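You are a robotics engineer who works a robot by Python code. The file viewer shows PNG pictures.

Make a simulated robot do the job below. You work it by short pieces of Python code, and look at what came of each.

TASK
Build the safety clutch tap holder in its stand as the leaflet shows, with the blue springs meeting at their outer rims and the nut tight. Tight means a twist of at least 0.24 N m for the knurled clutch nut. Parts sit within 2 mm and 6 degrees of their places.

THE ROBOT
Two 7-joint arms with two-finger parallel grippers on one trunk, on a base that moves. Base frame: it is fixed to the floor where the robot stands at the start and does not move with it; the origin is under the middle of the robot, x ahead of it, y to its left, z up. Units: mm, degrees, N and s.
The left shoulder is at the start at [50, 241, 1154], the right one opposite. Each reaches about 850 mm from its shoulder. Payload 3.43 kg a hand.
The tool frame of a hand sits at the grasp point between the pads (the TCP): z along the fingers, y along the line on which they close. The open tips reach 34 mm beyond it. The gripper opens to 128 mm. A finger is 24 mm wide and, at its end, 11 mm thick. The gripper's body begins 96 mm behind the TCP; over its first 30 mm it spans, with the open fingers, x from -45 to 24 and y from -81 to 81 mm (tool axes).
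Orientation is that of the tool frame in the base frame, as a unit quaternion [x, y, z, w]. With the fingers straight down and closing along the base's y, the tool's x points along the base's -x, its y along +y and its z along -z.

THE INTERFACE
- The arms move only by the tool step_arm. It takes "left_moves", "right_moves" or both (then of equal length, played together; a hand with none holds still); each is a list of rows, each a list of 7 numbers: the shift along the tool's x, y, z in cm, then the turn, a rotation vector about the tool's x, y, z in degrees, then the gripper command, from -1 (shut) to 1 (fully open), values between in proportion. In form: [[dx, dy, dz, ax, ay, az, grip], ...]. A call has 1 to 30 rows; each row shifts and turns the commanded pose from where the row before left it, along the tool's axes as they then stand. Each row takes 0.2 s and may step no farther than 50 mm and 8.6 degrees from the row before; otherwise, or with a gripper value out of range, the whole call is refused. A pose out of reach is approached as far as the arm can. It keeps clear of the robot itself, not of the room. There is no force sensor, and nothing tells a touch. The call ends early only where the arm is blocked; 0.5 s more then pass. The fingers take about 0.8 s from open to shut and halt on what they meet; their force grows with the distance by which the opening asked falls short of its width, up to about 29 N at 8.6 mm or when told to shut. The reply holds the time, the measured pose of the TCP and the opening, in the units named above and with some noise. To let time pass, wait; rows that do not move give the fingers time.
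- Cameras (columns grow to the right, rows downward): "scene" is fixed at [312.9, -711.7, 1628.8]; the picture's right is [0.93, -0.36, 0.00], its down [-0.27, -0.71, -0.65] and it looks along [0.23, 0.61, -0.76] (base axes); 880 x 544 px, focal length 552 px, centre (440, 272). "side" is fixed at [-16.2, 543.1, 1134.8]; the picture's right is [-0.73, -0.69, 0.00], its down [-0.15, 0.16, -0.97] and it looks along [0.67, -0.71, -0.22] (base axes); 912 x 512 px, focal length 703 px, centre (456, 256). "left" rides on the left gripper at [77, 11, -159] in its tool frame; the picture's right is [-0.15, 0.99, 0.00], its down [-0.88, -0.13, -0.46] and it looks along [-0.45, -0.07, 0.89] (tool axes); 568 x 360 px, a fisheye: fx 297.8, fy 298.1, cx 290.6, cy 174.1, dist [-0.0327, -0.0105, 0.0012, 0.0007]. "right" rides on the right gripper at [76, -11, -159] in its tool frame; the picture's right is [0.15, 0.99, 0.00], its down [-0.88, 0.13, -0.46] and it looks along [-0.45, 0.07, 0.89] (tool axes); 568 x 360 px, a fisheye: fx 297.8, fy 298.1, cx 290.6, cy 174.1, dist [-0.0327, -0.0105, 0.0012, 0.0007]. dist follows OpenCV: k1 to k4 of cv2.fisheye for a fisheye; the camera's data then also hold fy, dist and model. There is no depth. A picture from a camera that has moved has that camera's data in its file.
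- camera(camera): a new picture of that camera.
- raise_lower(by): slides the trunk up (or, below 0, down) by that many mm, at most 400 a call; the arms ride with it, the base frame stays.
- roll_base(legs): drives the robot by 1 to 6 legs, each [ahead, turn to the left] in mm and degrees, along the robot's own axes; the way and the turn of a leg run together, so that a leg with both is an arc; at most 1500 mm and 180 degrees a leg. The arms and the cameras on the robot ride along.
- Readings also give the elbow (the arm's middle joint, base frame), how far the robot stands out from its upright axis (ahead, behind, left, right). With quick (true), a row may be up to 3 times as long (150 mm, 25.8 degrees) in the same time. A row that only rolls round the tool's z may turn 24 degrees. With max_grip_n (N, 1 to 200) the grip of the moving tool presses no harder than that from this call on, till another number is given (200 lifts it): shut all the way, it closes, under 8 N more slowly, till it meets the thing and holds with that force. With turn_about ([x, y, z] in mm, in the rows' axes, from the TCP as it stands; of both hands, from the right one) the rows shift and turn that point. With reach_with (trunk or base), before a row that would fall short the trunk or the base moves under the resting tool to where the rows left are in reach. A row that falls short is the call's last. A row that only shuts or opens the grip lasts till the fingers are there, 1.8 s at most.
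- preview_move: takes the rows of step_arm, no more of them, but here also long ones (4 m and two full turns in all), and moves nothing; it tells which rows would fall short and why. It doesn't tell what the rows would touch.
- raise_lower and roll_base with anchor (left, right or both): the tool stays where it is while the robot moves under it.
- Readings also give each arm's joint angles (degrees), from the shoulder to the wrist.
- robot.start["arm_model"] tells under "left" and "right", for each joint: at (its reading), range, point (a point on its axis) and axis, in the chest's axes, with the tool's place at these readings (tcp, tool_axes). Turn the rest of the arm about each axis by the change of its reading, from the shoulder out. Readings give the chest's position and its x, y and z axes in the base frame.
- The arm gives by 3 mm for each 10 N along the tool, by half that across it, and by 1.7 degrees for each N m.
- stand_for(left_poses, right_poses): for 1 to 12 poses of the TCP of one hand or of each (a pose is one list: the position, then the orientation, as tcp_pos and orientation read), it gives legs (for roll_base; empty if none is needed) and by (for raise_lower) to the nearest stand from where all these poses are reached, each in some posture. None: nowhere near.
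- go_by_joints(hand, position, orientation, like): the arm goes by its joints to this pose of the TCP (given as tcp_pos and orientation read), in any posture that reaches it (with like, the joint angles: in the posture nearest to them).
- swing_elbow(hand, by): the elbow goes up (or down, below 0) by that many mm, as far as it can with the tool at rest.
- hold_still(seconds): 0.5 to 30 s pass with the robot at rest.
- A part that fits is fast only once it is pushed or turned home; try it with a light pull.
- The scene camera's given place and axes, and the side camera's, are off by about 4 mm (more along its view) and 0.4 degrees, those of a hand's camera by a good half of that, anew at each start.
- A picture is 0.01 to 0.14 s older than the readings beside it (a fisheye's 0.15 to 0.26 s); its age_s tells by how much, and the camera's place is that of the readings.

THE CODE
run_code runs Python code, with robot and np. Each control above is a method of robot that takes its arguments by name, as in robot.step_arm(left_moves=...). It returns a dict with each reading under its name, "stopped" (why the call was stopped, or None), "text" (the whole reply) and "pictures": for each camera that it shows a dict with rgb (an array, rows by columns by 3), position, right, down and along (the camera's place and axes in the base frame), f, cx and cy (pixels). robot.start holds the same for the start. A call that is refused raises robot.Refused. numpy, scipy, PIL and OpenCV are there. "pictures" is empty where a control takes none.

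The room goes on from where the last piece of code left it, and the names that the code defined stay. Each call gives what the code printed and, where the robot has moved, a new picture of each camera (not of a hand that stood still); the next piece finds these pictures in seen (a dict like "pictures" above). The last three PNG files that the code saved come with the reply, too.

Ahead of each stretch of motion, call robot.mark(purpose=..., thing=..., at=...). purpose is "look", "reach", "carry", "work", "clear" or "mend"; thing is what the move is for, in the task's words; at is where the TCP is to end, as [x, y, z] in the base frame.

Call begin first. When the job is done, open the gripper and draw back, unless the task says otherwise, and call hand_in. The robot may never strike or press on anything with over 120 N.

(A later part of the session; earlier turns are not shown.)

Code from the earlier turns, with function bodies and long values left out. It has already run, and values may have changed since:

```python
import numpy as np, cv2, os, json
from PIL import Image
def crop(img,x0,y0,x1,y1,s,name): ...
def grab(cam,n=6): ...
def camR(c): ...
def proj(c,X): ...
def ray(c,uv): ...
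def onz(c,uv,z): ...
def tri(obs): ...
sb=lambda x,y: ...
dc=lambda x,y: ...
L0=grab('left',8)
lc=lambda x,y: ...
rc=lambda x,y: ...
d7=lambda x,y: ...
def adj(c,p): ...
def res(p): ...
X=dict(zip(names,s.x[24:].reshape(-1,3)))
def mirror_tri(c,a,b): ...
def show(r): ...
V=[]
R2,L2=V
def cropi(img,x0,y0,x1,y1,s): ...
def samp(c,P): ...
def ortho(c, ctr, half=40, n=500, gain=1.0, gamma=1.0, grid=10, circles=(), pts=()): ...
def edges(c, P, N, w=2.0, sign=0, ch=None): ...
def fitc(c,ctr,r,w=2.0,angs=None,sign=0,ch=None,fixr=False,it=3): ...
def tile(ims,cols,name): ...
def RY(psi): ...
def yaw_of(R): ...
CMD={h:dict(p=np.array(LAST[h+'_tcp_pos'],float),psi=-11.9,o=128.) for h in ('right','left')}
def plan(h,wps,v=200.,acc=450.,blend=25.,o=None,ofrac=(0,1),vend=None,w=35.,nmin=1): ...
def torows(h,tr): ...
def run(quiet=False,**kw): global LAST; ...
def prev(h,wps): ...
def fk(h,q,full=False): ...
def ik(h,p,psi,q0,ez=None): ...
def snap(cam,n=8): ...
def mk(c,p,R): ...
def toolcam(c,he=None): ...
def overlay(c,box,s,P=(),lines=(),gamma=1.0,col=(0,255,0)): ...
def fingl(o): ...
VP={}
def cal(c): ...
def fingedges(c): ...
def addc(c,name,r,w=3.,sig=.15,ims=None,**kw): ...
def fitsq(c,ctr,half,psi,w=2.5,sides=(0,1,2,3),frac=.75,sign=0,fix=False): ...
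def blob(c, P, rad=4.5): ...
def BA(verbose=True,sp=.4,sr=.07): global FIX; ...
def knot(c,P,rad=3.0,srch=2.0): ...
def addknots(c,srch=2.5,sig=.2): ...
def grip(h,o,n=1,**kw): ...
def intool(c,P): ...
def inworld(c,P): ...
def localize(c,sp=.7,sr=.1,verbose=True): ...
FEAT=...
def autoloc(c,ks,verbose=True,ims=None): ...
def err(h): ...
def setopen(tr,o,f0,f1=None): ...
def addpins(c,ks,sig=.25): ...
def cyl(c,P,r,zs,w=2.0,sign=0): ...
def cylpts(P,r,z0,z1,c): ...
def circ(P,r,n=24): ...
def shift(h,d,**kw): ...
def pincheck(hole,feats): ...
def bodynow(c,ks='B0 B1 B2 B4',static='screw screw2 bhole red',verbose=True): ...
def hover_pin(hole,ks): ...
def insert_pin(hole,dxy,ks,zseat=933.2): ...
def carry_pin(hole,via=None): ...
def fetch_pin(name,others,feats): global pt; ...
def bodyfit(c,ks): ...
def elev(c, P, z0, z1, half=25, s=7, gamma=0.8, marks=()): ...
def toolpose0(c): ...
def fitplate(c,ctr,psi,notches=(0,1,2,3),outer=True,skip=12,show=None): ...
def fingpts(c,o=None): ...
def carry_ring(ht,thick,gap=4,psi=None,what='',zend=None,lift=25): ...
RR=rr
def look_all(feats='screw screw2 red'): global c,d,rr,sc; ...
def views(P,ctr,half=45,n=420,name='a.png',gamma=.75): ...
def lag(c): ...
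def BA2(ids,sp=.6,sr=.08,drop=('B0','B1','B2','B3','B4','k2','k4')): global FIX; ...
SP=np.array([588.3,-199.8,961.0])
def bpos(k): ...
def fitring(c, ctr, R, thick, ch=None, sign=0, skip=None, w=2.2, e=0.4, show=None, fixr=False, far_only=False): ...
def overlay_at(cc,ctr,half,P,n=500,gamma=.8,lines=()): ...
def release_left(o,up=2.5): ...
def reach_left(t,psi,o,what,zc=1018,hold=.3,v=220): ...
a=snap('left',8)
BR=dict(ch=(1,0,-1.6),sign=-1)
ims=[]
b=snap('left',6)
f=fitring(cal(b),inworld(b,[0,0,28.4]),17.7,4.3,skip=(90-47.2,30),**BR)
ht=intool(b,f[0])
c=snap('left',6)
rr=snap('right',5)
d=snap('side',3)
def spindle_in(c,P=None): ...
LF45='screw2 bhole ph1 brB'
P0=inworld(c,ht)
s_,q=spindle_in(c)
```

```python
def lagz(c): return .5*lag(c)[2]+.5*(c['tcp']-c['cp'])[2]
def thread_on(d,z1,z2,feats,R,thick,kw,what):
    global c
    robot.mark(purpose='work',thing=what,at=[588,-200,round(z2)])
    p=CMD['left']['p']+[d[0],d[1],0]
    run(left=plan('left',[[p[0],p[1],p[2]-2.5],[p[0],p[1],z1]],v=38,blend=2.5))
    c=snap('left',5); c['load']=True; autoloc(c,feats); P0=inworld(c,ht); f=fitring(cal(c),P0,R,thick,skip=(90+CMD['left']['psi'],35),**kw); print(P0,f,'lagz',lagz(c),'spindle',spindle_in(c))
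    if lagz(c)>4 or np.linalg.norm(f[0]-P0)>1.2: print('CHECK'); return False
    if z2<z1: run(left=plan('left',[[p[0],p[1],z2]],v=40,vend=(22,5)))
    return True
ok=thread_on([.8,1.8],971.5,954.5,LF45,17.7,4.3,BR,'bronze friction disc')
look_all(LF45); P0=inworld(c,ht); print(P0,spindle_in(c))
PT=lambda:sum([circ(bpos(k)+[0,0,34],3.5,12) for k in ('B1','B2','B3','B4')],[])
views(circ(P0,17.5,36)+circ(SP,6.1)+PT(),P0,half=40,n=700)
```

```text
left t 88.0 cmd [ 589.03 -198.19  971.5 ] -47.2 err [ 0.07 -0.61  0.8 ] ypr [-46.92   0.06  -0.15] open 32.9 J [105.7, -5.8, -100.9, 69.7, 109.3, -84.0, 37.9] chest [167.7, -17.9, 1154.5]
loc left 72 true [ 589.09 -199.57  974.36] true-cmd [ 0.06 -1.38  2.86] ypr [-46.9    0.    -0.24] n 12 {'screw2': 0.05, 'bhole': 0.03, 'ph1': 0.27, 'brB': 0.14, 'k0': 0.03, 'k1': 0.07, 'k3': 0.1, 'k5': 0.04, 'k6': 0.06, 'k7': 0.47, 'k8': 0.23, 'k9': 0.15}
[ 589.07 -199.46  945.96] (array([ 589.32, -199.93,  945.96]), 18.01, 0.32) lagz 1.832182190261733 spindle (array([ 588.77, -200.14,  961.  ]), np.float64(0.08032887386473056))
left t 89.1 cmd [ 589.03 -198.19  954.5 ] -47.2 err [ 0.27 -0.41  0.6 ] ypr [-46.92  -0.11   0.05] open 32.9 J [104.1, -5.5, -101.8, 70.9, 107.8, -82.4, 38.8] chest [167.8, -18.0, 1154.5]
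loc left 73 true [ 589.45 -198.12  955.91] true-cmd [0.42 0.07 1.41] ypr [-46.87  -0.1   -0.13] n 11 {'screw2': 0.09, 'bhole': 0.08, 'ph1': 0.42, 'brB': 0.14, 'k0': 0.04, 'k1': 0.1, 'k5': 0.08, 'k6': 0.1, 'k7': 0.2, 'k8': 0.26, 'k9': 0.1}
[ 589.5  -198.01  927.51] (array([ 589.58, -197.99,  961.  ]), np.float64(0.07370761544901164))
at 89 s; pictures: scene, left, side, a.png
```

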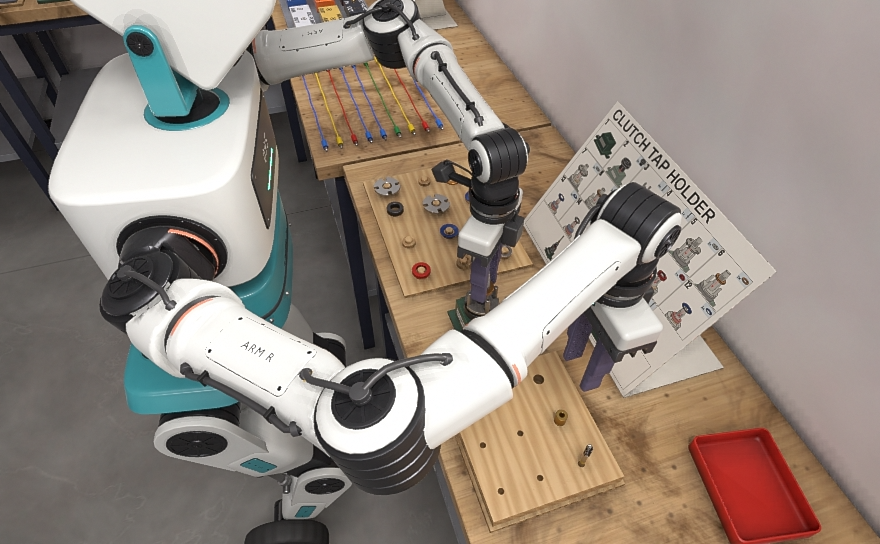

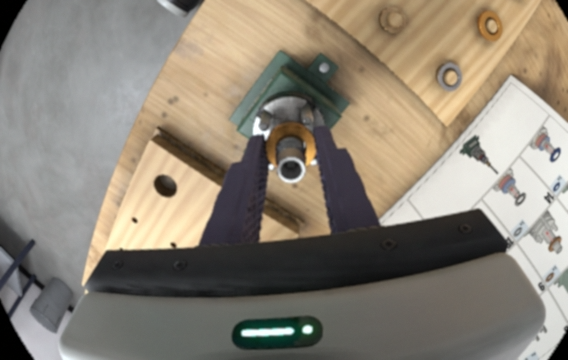

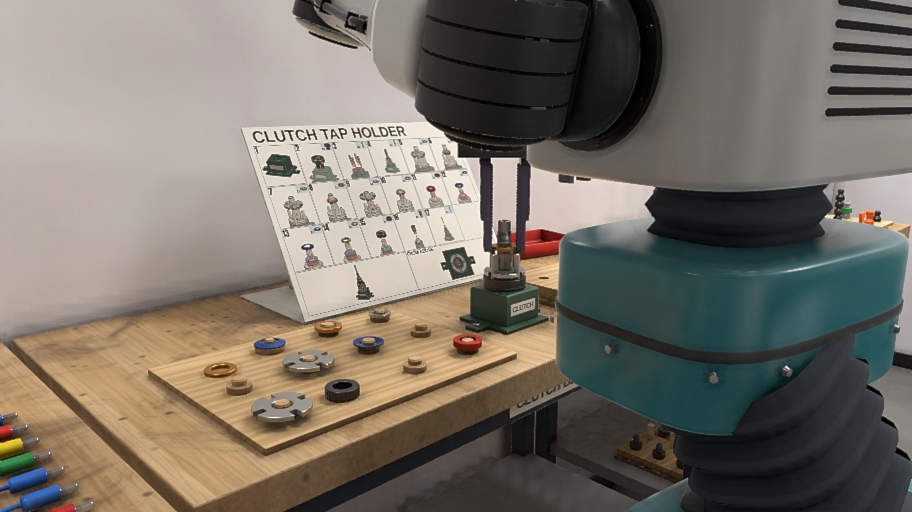

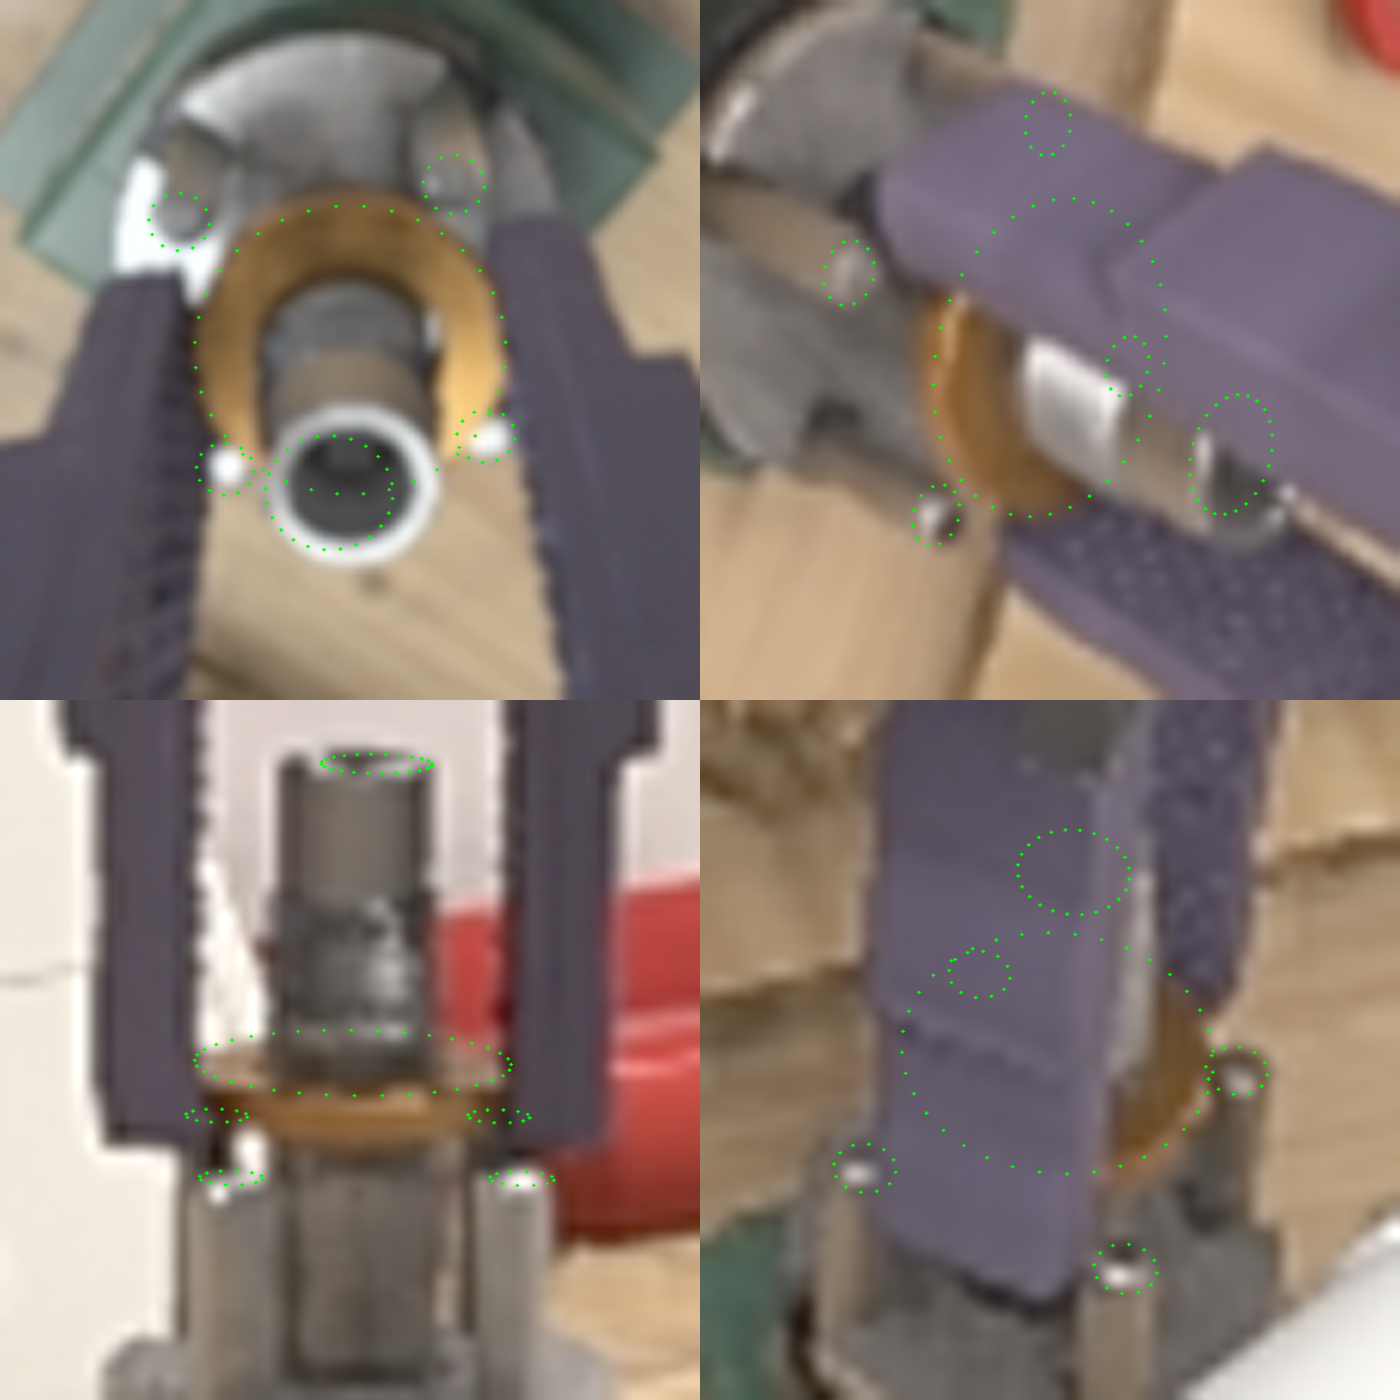

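```python
p=CMD['left']['p']+[-1.0,-1.5,0]
run(left=plan('left',[[p[0],p[1],p[2]-.8],[p[0],p[1],944.5]],v=25,blend=1))
c=snap('left',5); c['load']=True; autoloc(c,LF45); print('lagz',lagz(c))
if lagz(c)<3.8:
    run(left=plan('left',[[p[0],p[1],925.0]],v=35,vend=(20,5)))
look_all(LF45); P0=inworld(c,ht); print(P0,spindle_in(c),lagz(c))
views(circ(P0,17.5,36)+circ(SP,6.1)+PT(),P0+[0,0,15],half=45,n=700)
```

```text
left t 90.1 cmd [ 588.03 -199.69  944.5 ] -47.2 err [-0.13  0.79  0.9 ] ypr [-46.92  -0.11   0.05] open 32.9 J [103.6, -6.0, -103.4, 71.1, 107.7, -80.8, 39.0] chest [167.9, -17.3, 1156.3]
loc left 75 true [ 588.   -199.37  946.08] true-cmd [-0.03  0.32  1.58] ypr [-46.93  -0.09   0.02] n 11 {'screw2': 0.13, 'bhole': 0.11, 'ph1': 0.21, 'brB': 0.13, 'k0': 0.06, 'k1': 0.09, 'k5': 0.1, 'k6': 0.19, 'k7': 0.54, 'k8': 0.35, 'k9': 0.15}
lagz 1.2383716413445995
left t 91.1 cmd [ 588.03 -199.69  925.  ] -47.2 err [0.27 0.89 3.9 ] ypr [-46.92  -0.21   0.09] open 32.9 J [101.8, -6.1, -104.2, 71.3, 106.2, -79.4, 39.4] chest [167.4, -17.1, 1156.4]
loc left 76 true [ 587.71 -199.56  929.43] true-cmd [-0.32  0.14  4.43] ypr [-46.9   -0.15  -0.04] n 10 {'screw2': 0.09, 'bhole': 0.12, 'ph1': 0.29, 'brB': 0.23, 'k0': 0.08, 'k1': 0.09, 'k5': 0.03, 'k6': 0.03, 'k8': 0.25, 'k9': 0.16}
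[ 587.82 -199.43  901.03] (array([ 588.26, -199.81,  961.  ]), np.float64(0.07709456207752702)) 4.163566551936299
at 91 s; pictures: scene, left, side, a.png
```

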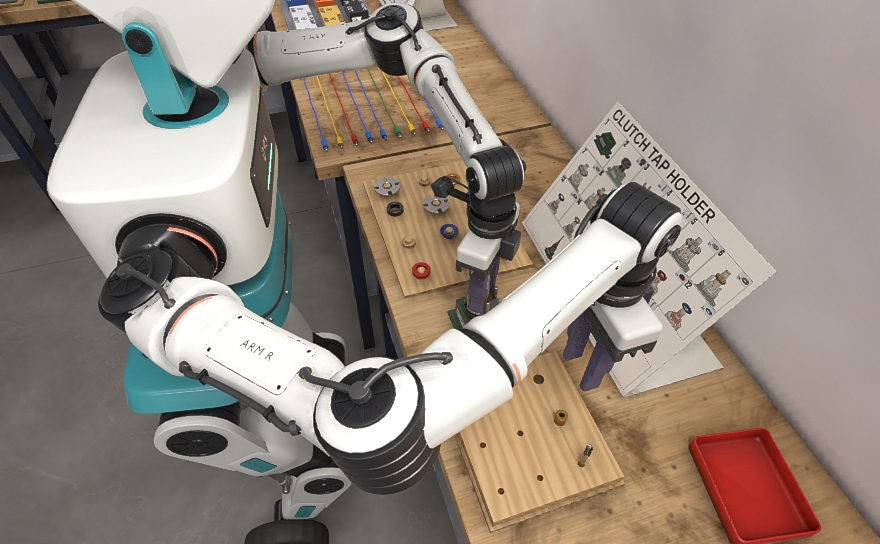

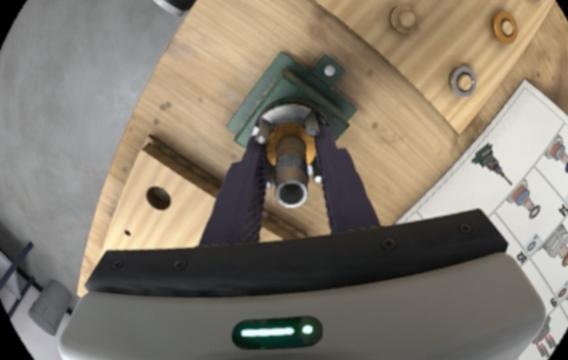

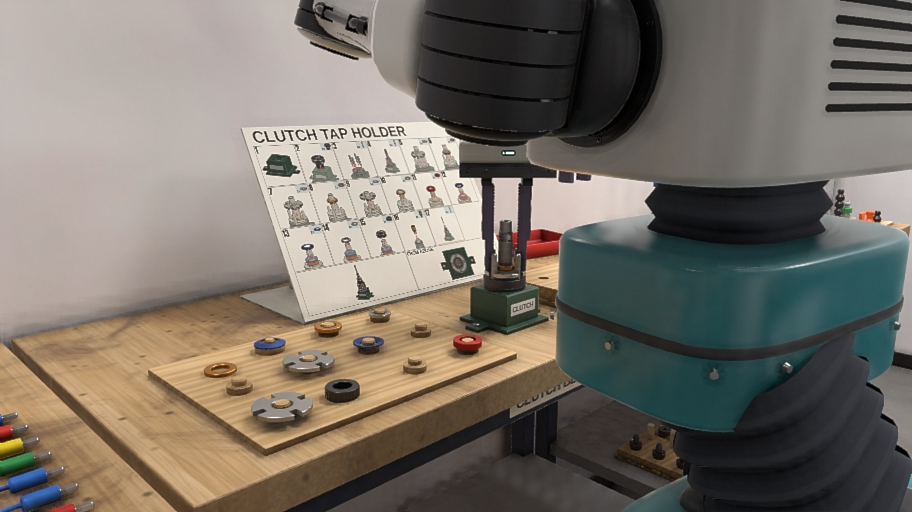

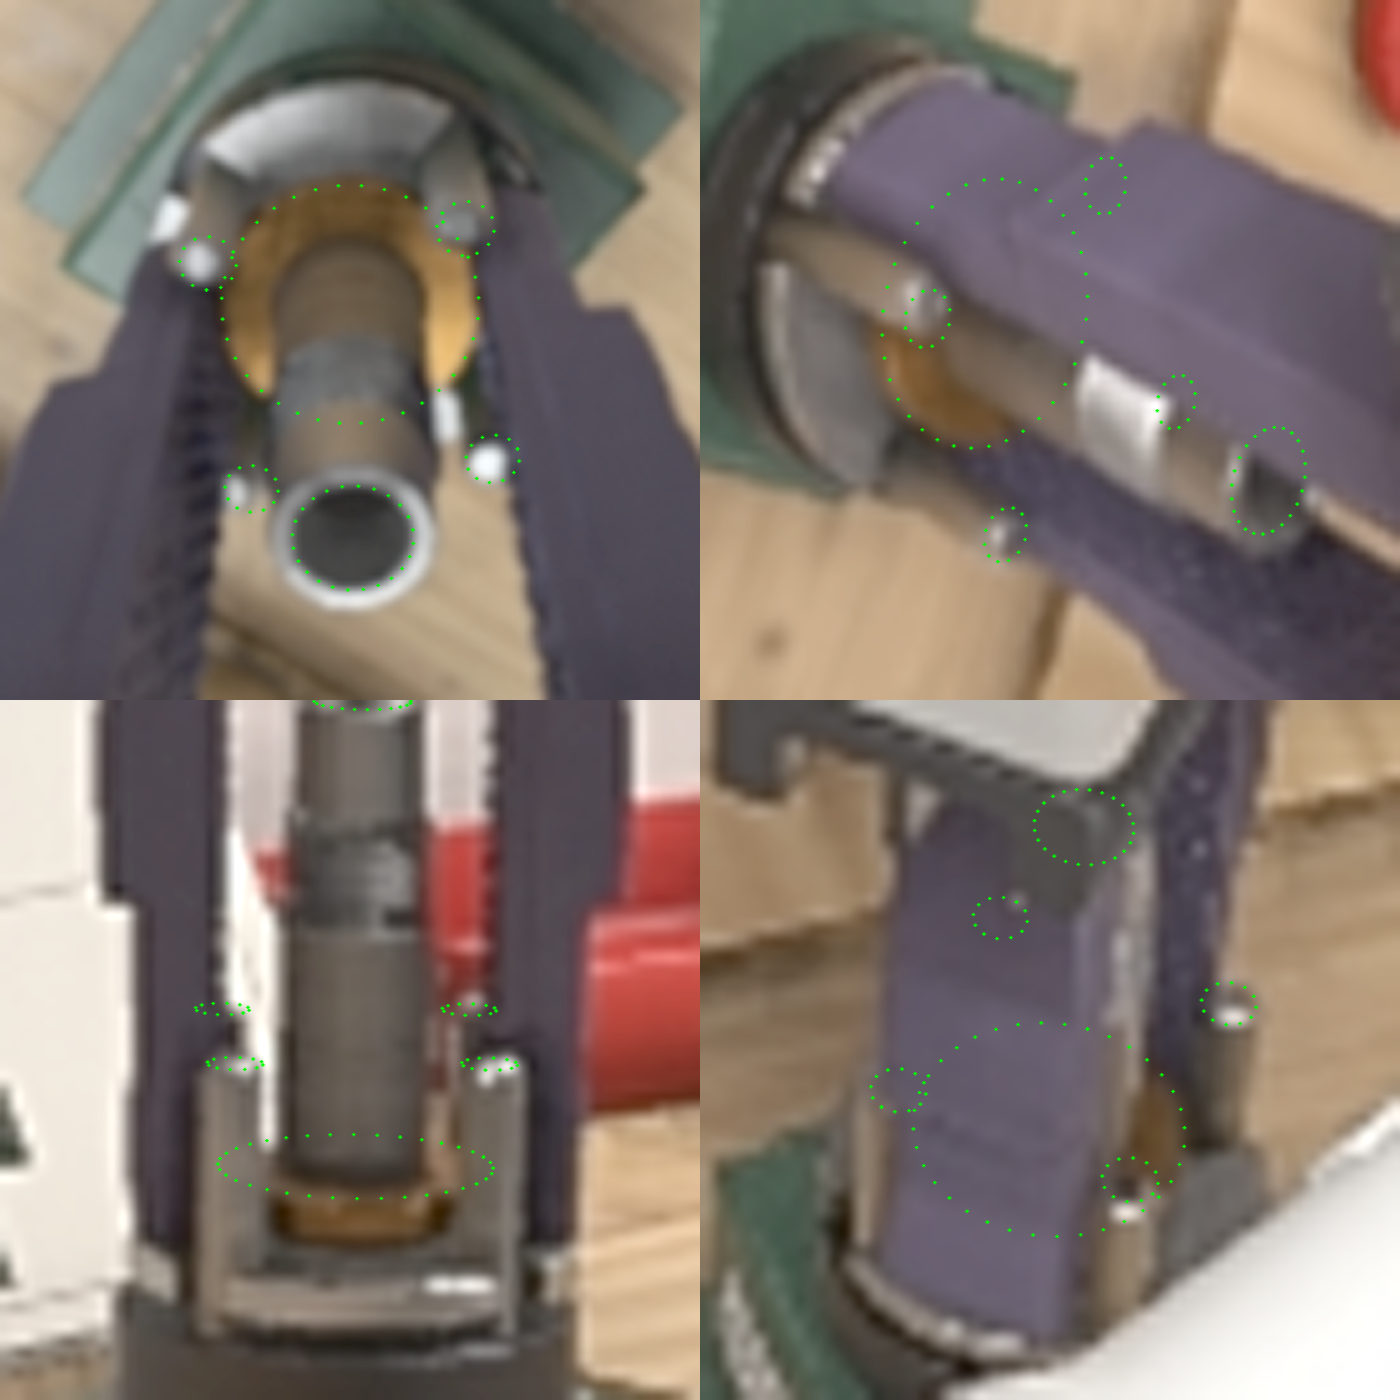

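```python
robot.mark(purpose='clear',thing='bronze friction disc',at=[588,-200,1015])
release_left(52,up=3)
pb=X['plateB']
for v in (L0,L2,V[57],V[17]): print(fitplate(cal(v),[pb[0],pb[1],838.7],-2.3))
reach_left([pb[0]+.3,pb[1]-.3,867.8],-2.4,72,'steel clutch plate')
a=snap('left',8); d=snap('side',4); rr=snap('right',5); VP[rr['id']]=VP[RR['id']]; autoloc(rr,'screw shole ph2 ph4',False); sc=snap('scene',3)
tile([elev(cal(d),SP,860,975,s=6,half=45),elev(cal(rr),SP,860,975,s=6,half=45),elev(cal(sc),SP,860,975,s=6,half=45)],3,'b.png')
```

```text
(array([620.54, 109.66, 838.7 ]), np.float64(-2.16454132990491), array([28.68,  3.54, 18.44]))
(array([620.33, 109.94, 838.7 ]), np.float64(-2.455964249084399), array([28.38,  4.05, 18.53]))
(array([620.22, 109.64, 838.7 ]), np.float64(-2.193018222891975), array([28.55,  3.9 , 18.45]))
(array([620.12, 110.2 , 838.7 ]), np.float64(-2.563897263116759), array([28.48,  4.45, 18.26]))
left t 95.7 cmd [620.68 109.3  867.8 ] -2.4 err [ 1.62 -1.5  -0.7 ] ypr [-2.41 -0.23 -0.22] open 72.1 J [105.8, 47.3, -119.0, 112.5, 93.5, -69.9, 71.3] chest [166.8, -17.7, 1151.2]
at 96 s; pictures: scene, left, side, b.png
```

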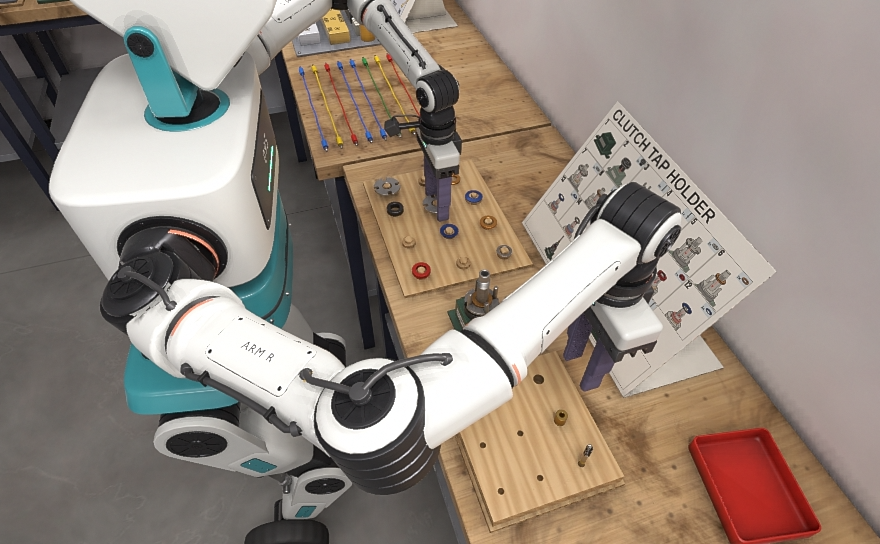

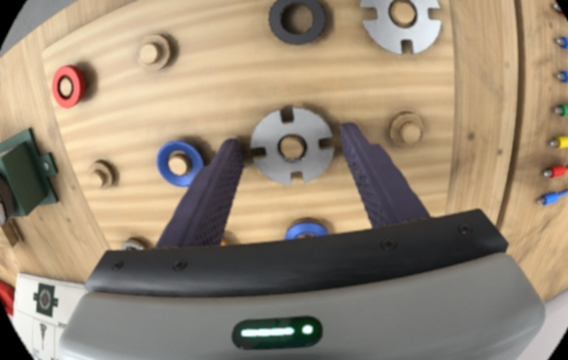

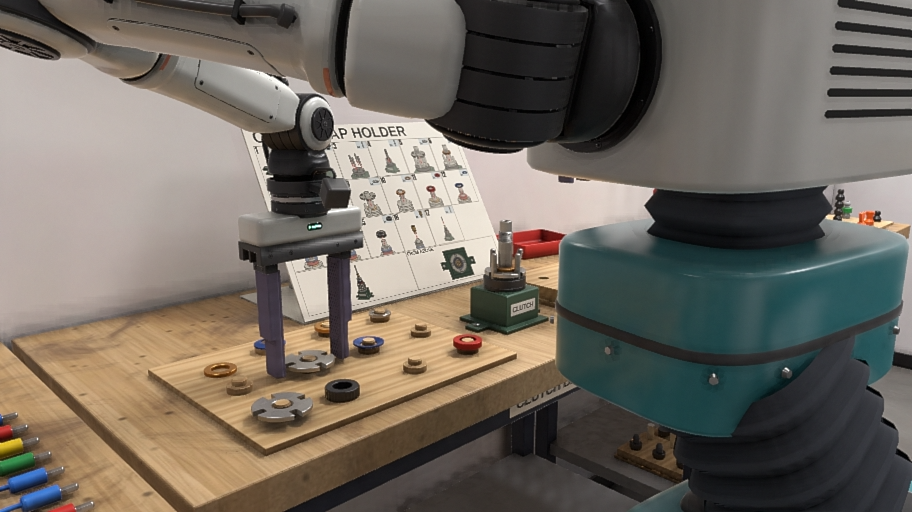

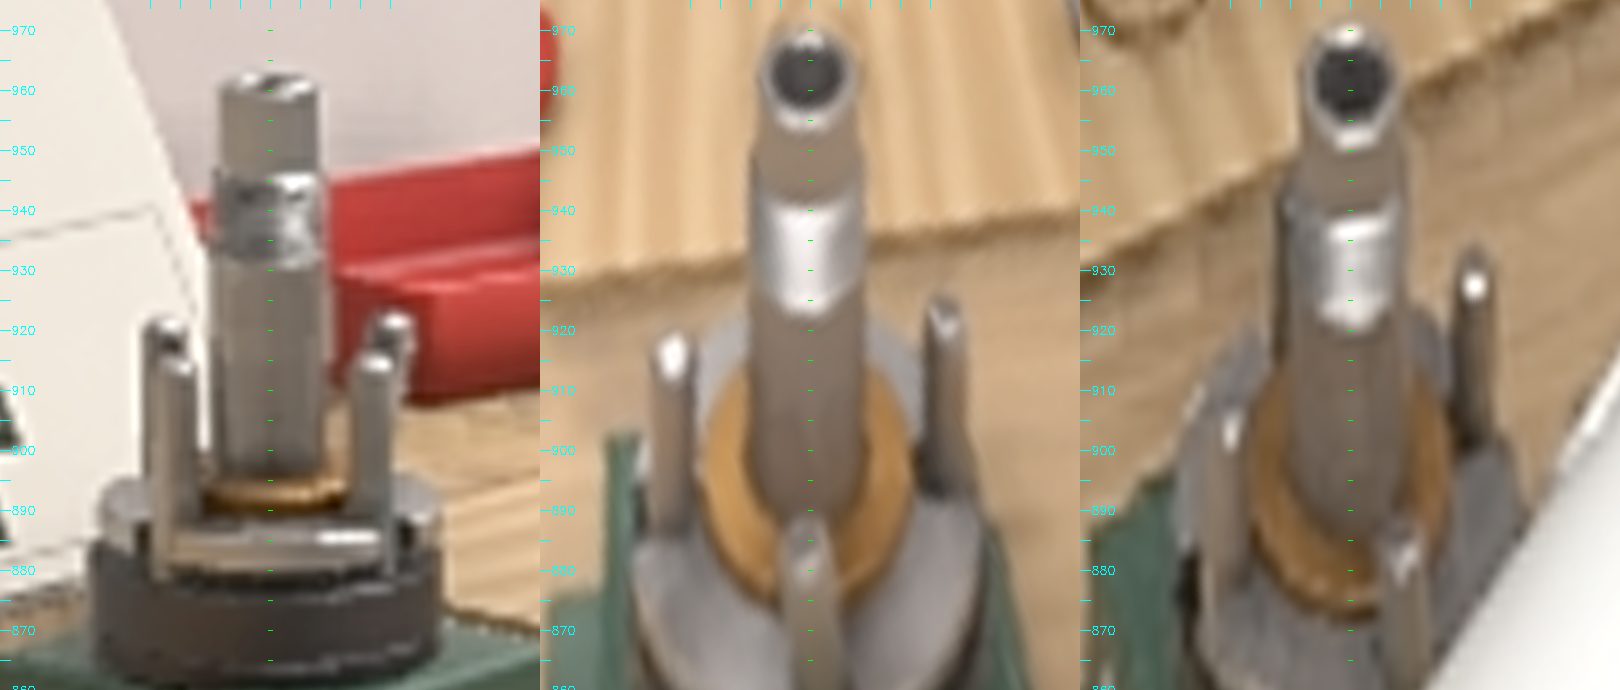

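```python
ims=[]
for v in (rr,sc,RR,V[66] if V[66]['cam']=='right' else V[68]):
    ims.append(ortho(cal(v),[588.4,-199.9,917.8],36,600,gamma=.8,circles=[(*bpos(k)[:2],3.5) for k in ('B1','B2','B3','B4')],grid=5))
tile(ims,2,'a.png')
Image.fromarray(overlay_at(cal(d),[588.4,-199.9,905],36,PT()+sum([circ(bpos(k),3.5,12) for k in ('B1','B2','B3','B4')],[]),n=900)).save('b.png')
print([bpos(k) for k in ('B1','B2','B3','B4')])
```

```text
[array([ 566.16, -198.95,  883.8 ]), array([ 589.41, -177.26,  883.8 ]), array([ 611.24, -200.55,  883.8 ]), array([ 587.91, -222.25,  883.8 ])]
at 96 s; pictures: a.png, b.png
```

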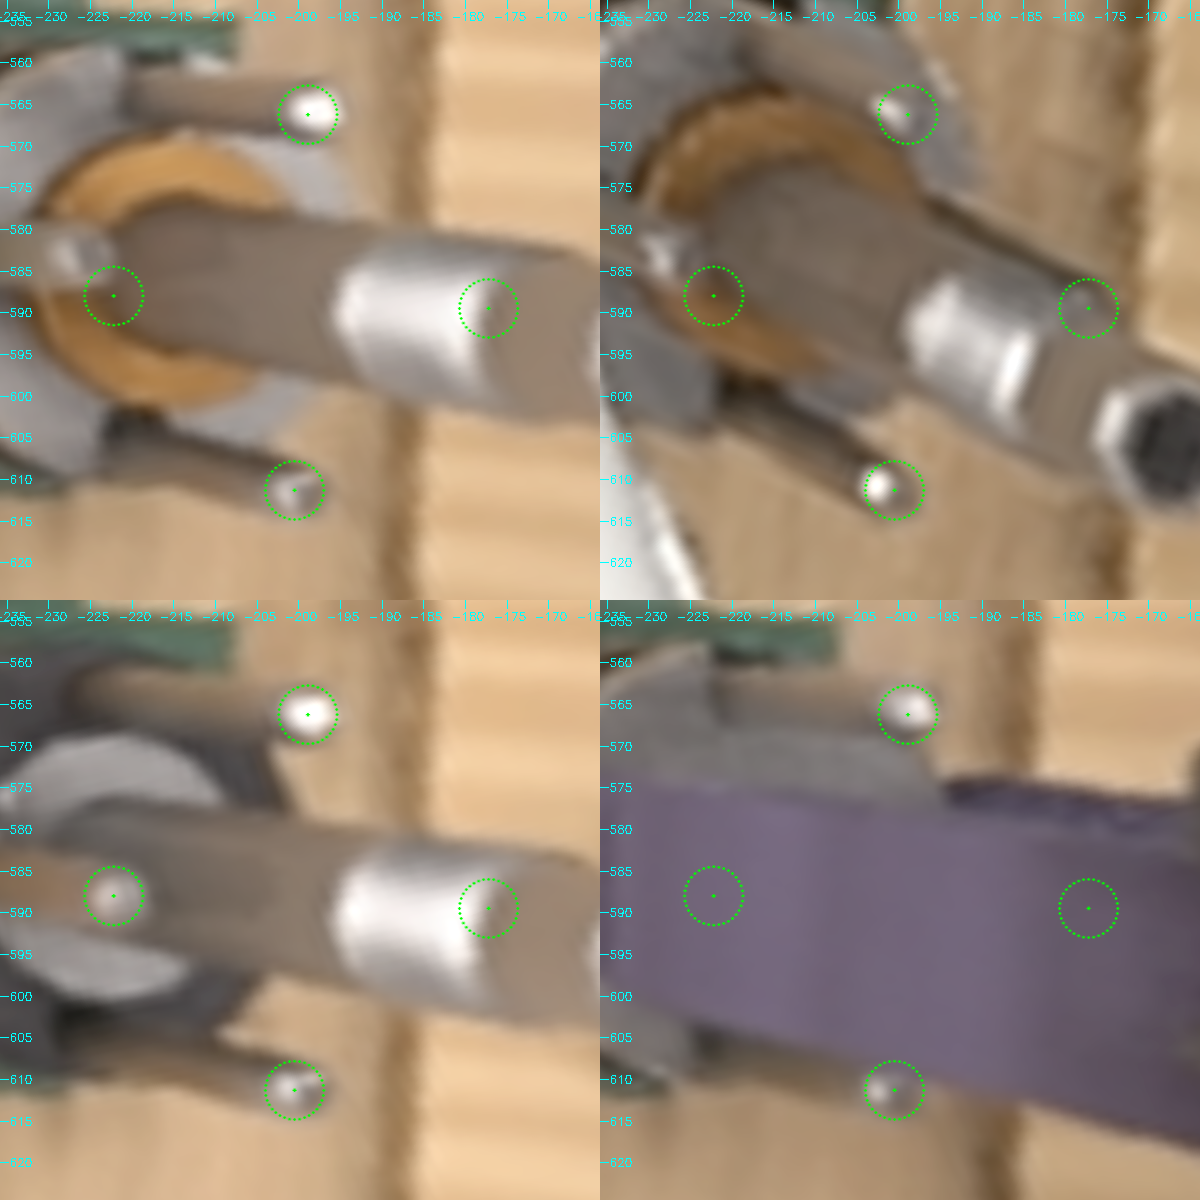

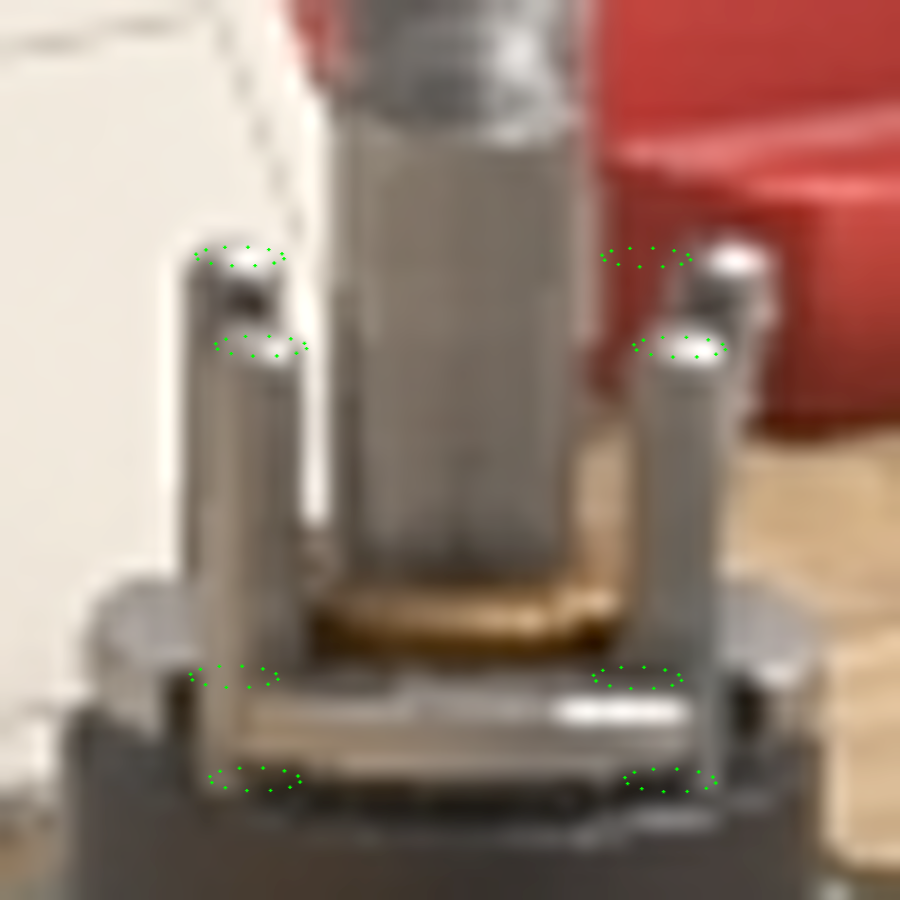

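```python
FEAT['peg']=(7.1,dict(sign=-1,ch=(0,1,0),sig=.5))
autoloc(a,'red plateB plateC plateA blueNear'); f=fitplate(cal(a),[pb[0],pb[1],838.7],-2.3); print(f,intool(a,f[0]))
robot.mark(purpose='mend',thing='drive pin',at=[586,-256,942])
run(right=plan('right',[[590,-300,975],[581,-265,943]],blend=35,v=170,vend=(40,15)))
m=snap('right',6); autoloc(m,'screw bhole shole red'); d=snap('side',4)
tile([overlay_at(cal(m),[586,-225,915],45,PT(),n=700,lines=fingpts(m)),overlay_at(cal(d),[586,-225,915],45,PT(),n=700,lines=fingpts(m))],2,'a.png')
```

```text
loc left 78 true [621.03 108.97 867.48] true-cmd [ 0.35 -0.33 -0.32] ypr [-2.65 -0.04  0.  ] n 7 {'red': 0.11, 'plateB': 0.72, 'plateC': 0.34, 'plateA': 0.54, 'blueNear': 1.66, 'k5': 0.12, 'k6': 0.23}
(array([620.97, 110.04, 838.7 ]), np.float64(-2.379317818685799), array([28.89,  4.22, 18.51])) [ 0.13  1.07 28.78]
right t 97.9 cmd [ 581. -265.  943.] -2.6 err [ 1.6 -1.1 -0.3] ypr [-2.29 -0.12 -0.23] open 36.5 J [99.7, 37.7, -98.3, 101.7, -83.1, 86.3, -126.3] chest [167.3, -17.8, 1155.1]
loc right 80 true [ 581.93 -265.99  940.76] true-cmd [ 0.93 -0.99 -2.24] ypr [-2.36 -0.06 -0.15] n 7 {'screw': 0.17, 'bhole': 0.09, 'shole': 0.08, 'red': 0.19, 'k1': 0.03, 'k3': 0.06, 'k7': 0.09}
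at 98 s; pictures: scene, right, side, a.png
```

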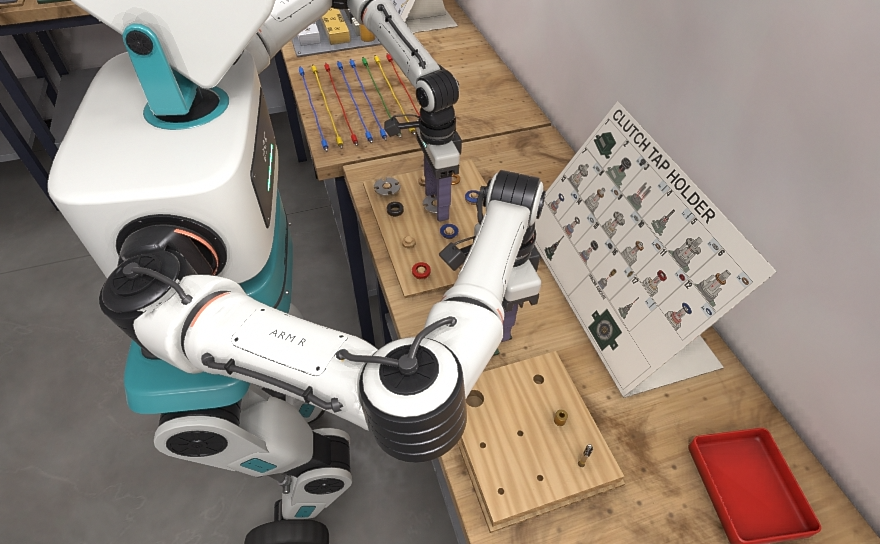

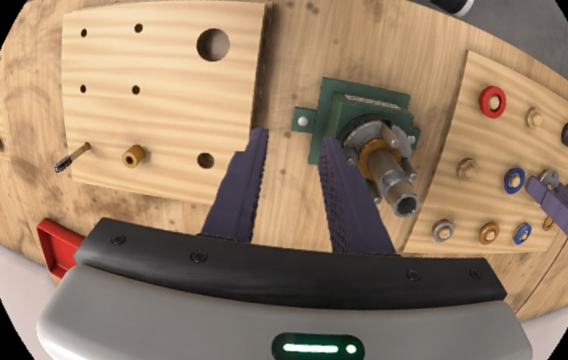

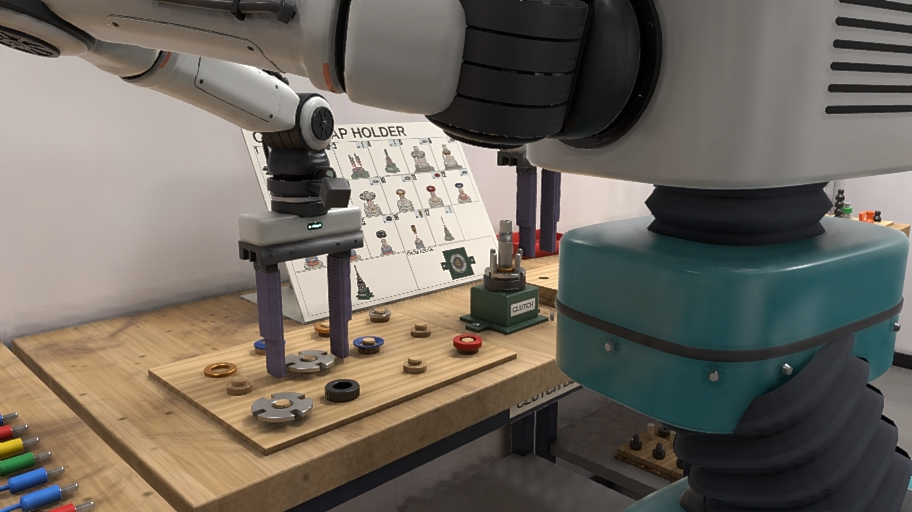

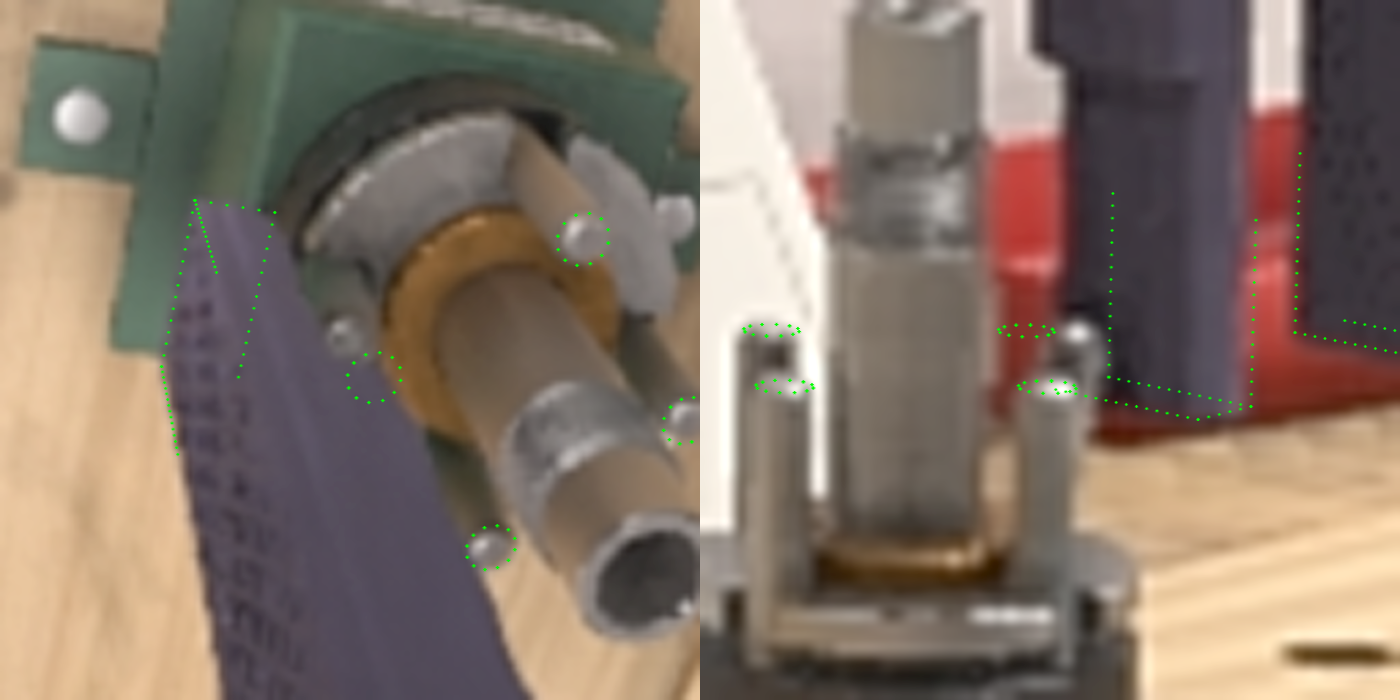

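```python
p=CMD['right']['p']
run(right=plan('right',[p+[0,6.3,0],p+[4.4,10.6,0]],v=14,blend=1.5))
m=snap('right',6); autoloc(m,'screw bhole shole red'); d=snap('side',4)
tile([overlay_at(cal(m),[586,-225,915],45,PT(),n=700,lines=fingpts(m)),overlay_at(cal(d),[586,-225,915],45,PT(),n=700)],2,'a.png')
```

```text
right t 99.4 cmd [ 585.4 -254.4  943. ] -2.6 err [-0.2 -0.9 -0.2] ypr [-2.29 -0.   -0.11] open 36.5 J [100.9, 35.8, -99.3, 100.9, -82.0, 85.6, -125.4] chest [166.6, -17.6, 1153.5]
loc right 81 true [ 584.6  -255.78  942.01] true-cmd [-0.8  -1.38 -0.99] ypr [-2.44  0.   -0.17] n 8 {'screw': 0.06, 'bhole': 0.05, 'shole': 0.1, 'red': 0.06, 'k1': 0.06, 'k3': 0.09, 'k6': 0.18, 'k7': 0.33}
at 99 s; pictures: scene, right, side, a.png
```

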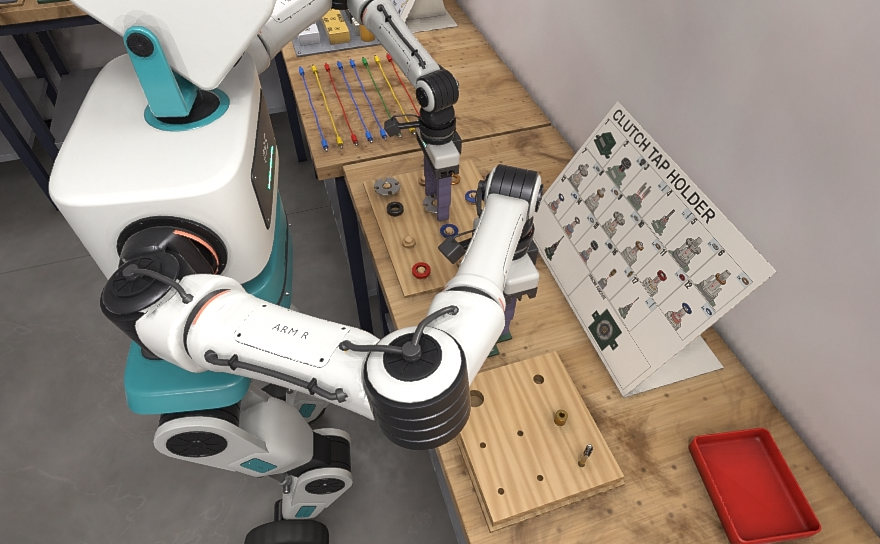

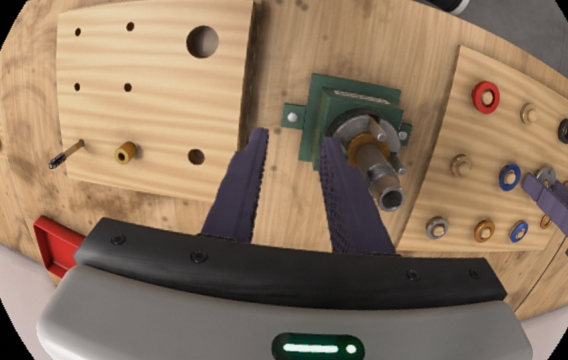

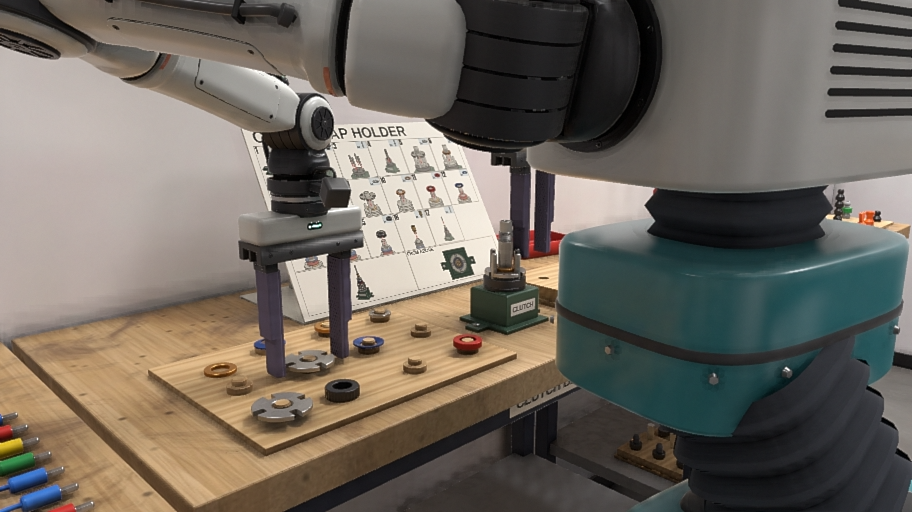

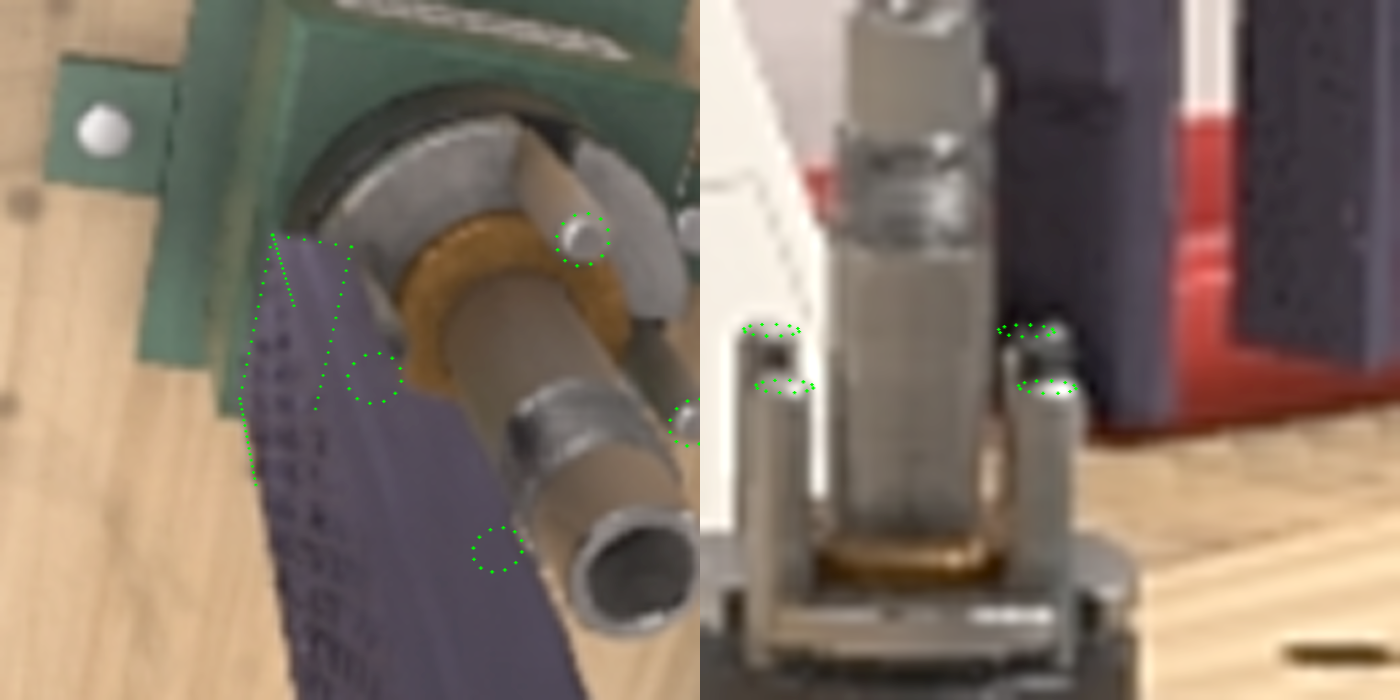

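```python
p=CMD['right']['p']
run(right=plan('right',[p+[0,-14,0]],v=30,acc=150))
m=snap('right',6); autoloc(m,'screw bhole shole red'); d=snap('side',4)
tile([ortho(cal(m),[588.4,-199.9,917.8],36,700,gamma=.8,circles=[(*bpos(k)[:2],3.5) for k in ('B1','B2','B3','B4')],grid=5),overlay_at(cal(d),[586,-215,915],36,PT(),n=700)],2,'a.png')
```

```text
right t 100.6 cmd [ 585.4 -268.4  943. ] -2.6 err [0.9 1.6 0.5] ypr [-2.29 -0.12 -0.11] open 36.5 J [100.9, 37.4, -99.3, 100.8, -82.1, 85.9, -127.1] chest [166.7, -17.5, 1153.5]
loc right 82 true [ 585.34 -267.95  941.94] true-cmd [-0.06  0.45 -1.06] ypr [-2.44 -0.08 -0.12] n 7 {'screw': 0.22, 'bhole': 0.06, 'shole': 0.05, 'red': 0.13, 'k1': 0.09, 'k3': 0.06, 'k7': 0.24}
at 101 s; pictures: scene, right, side, a.png
```

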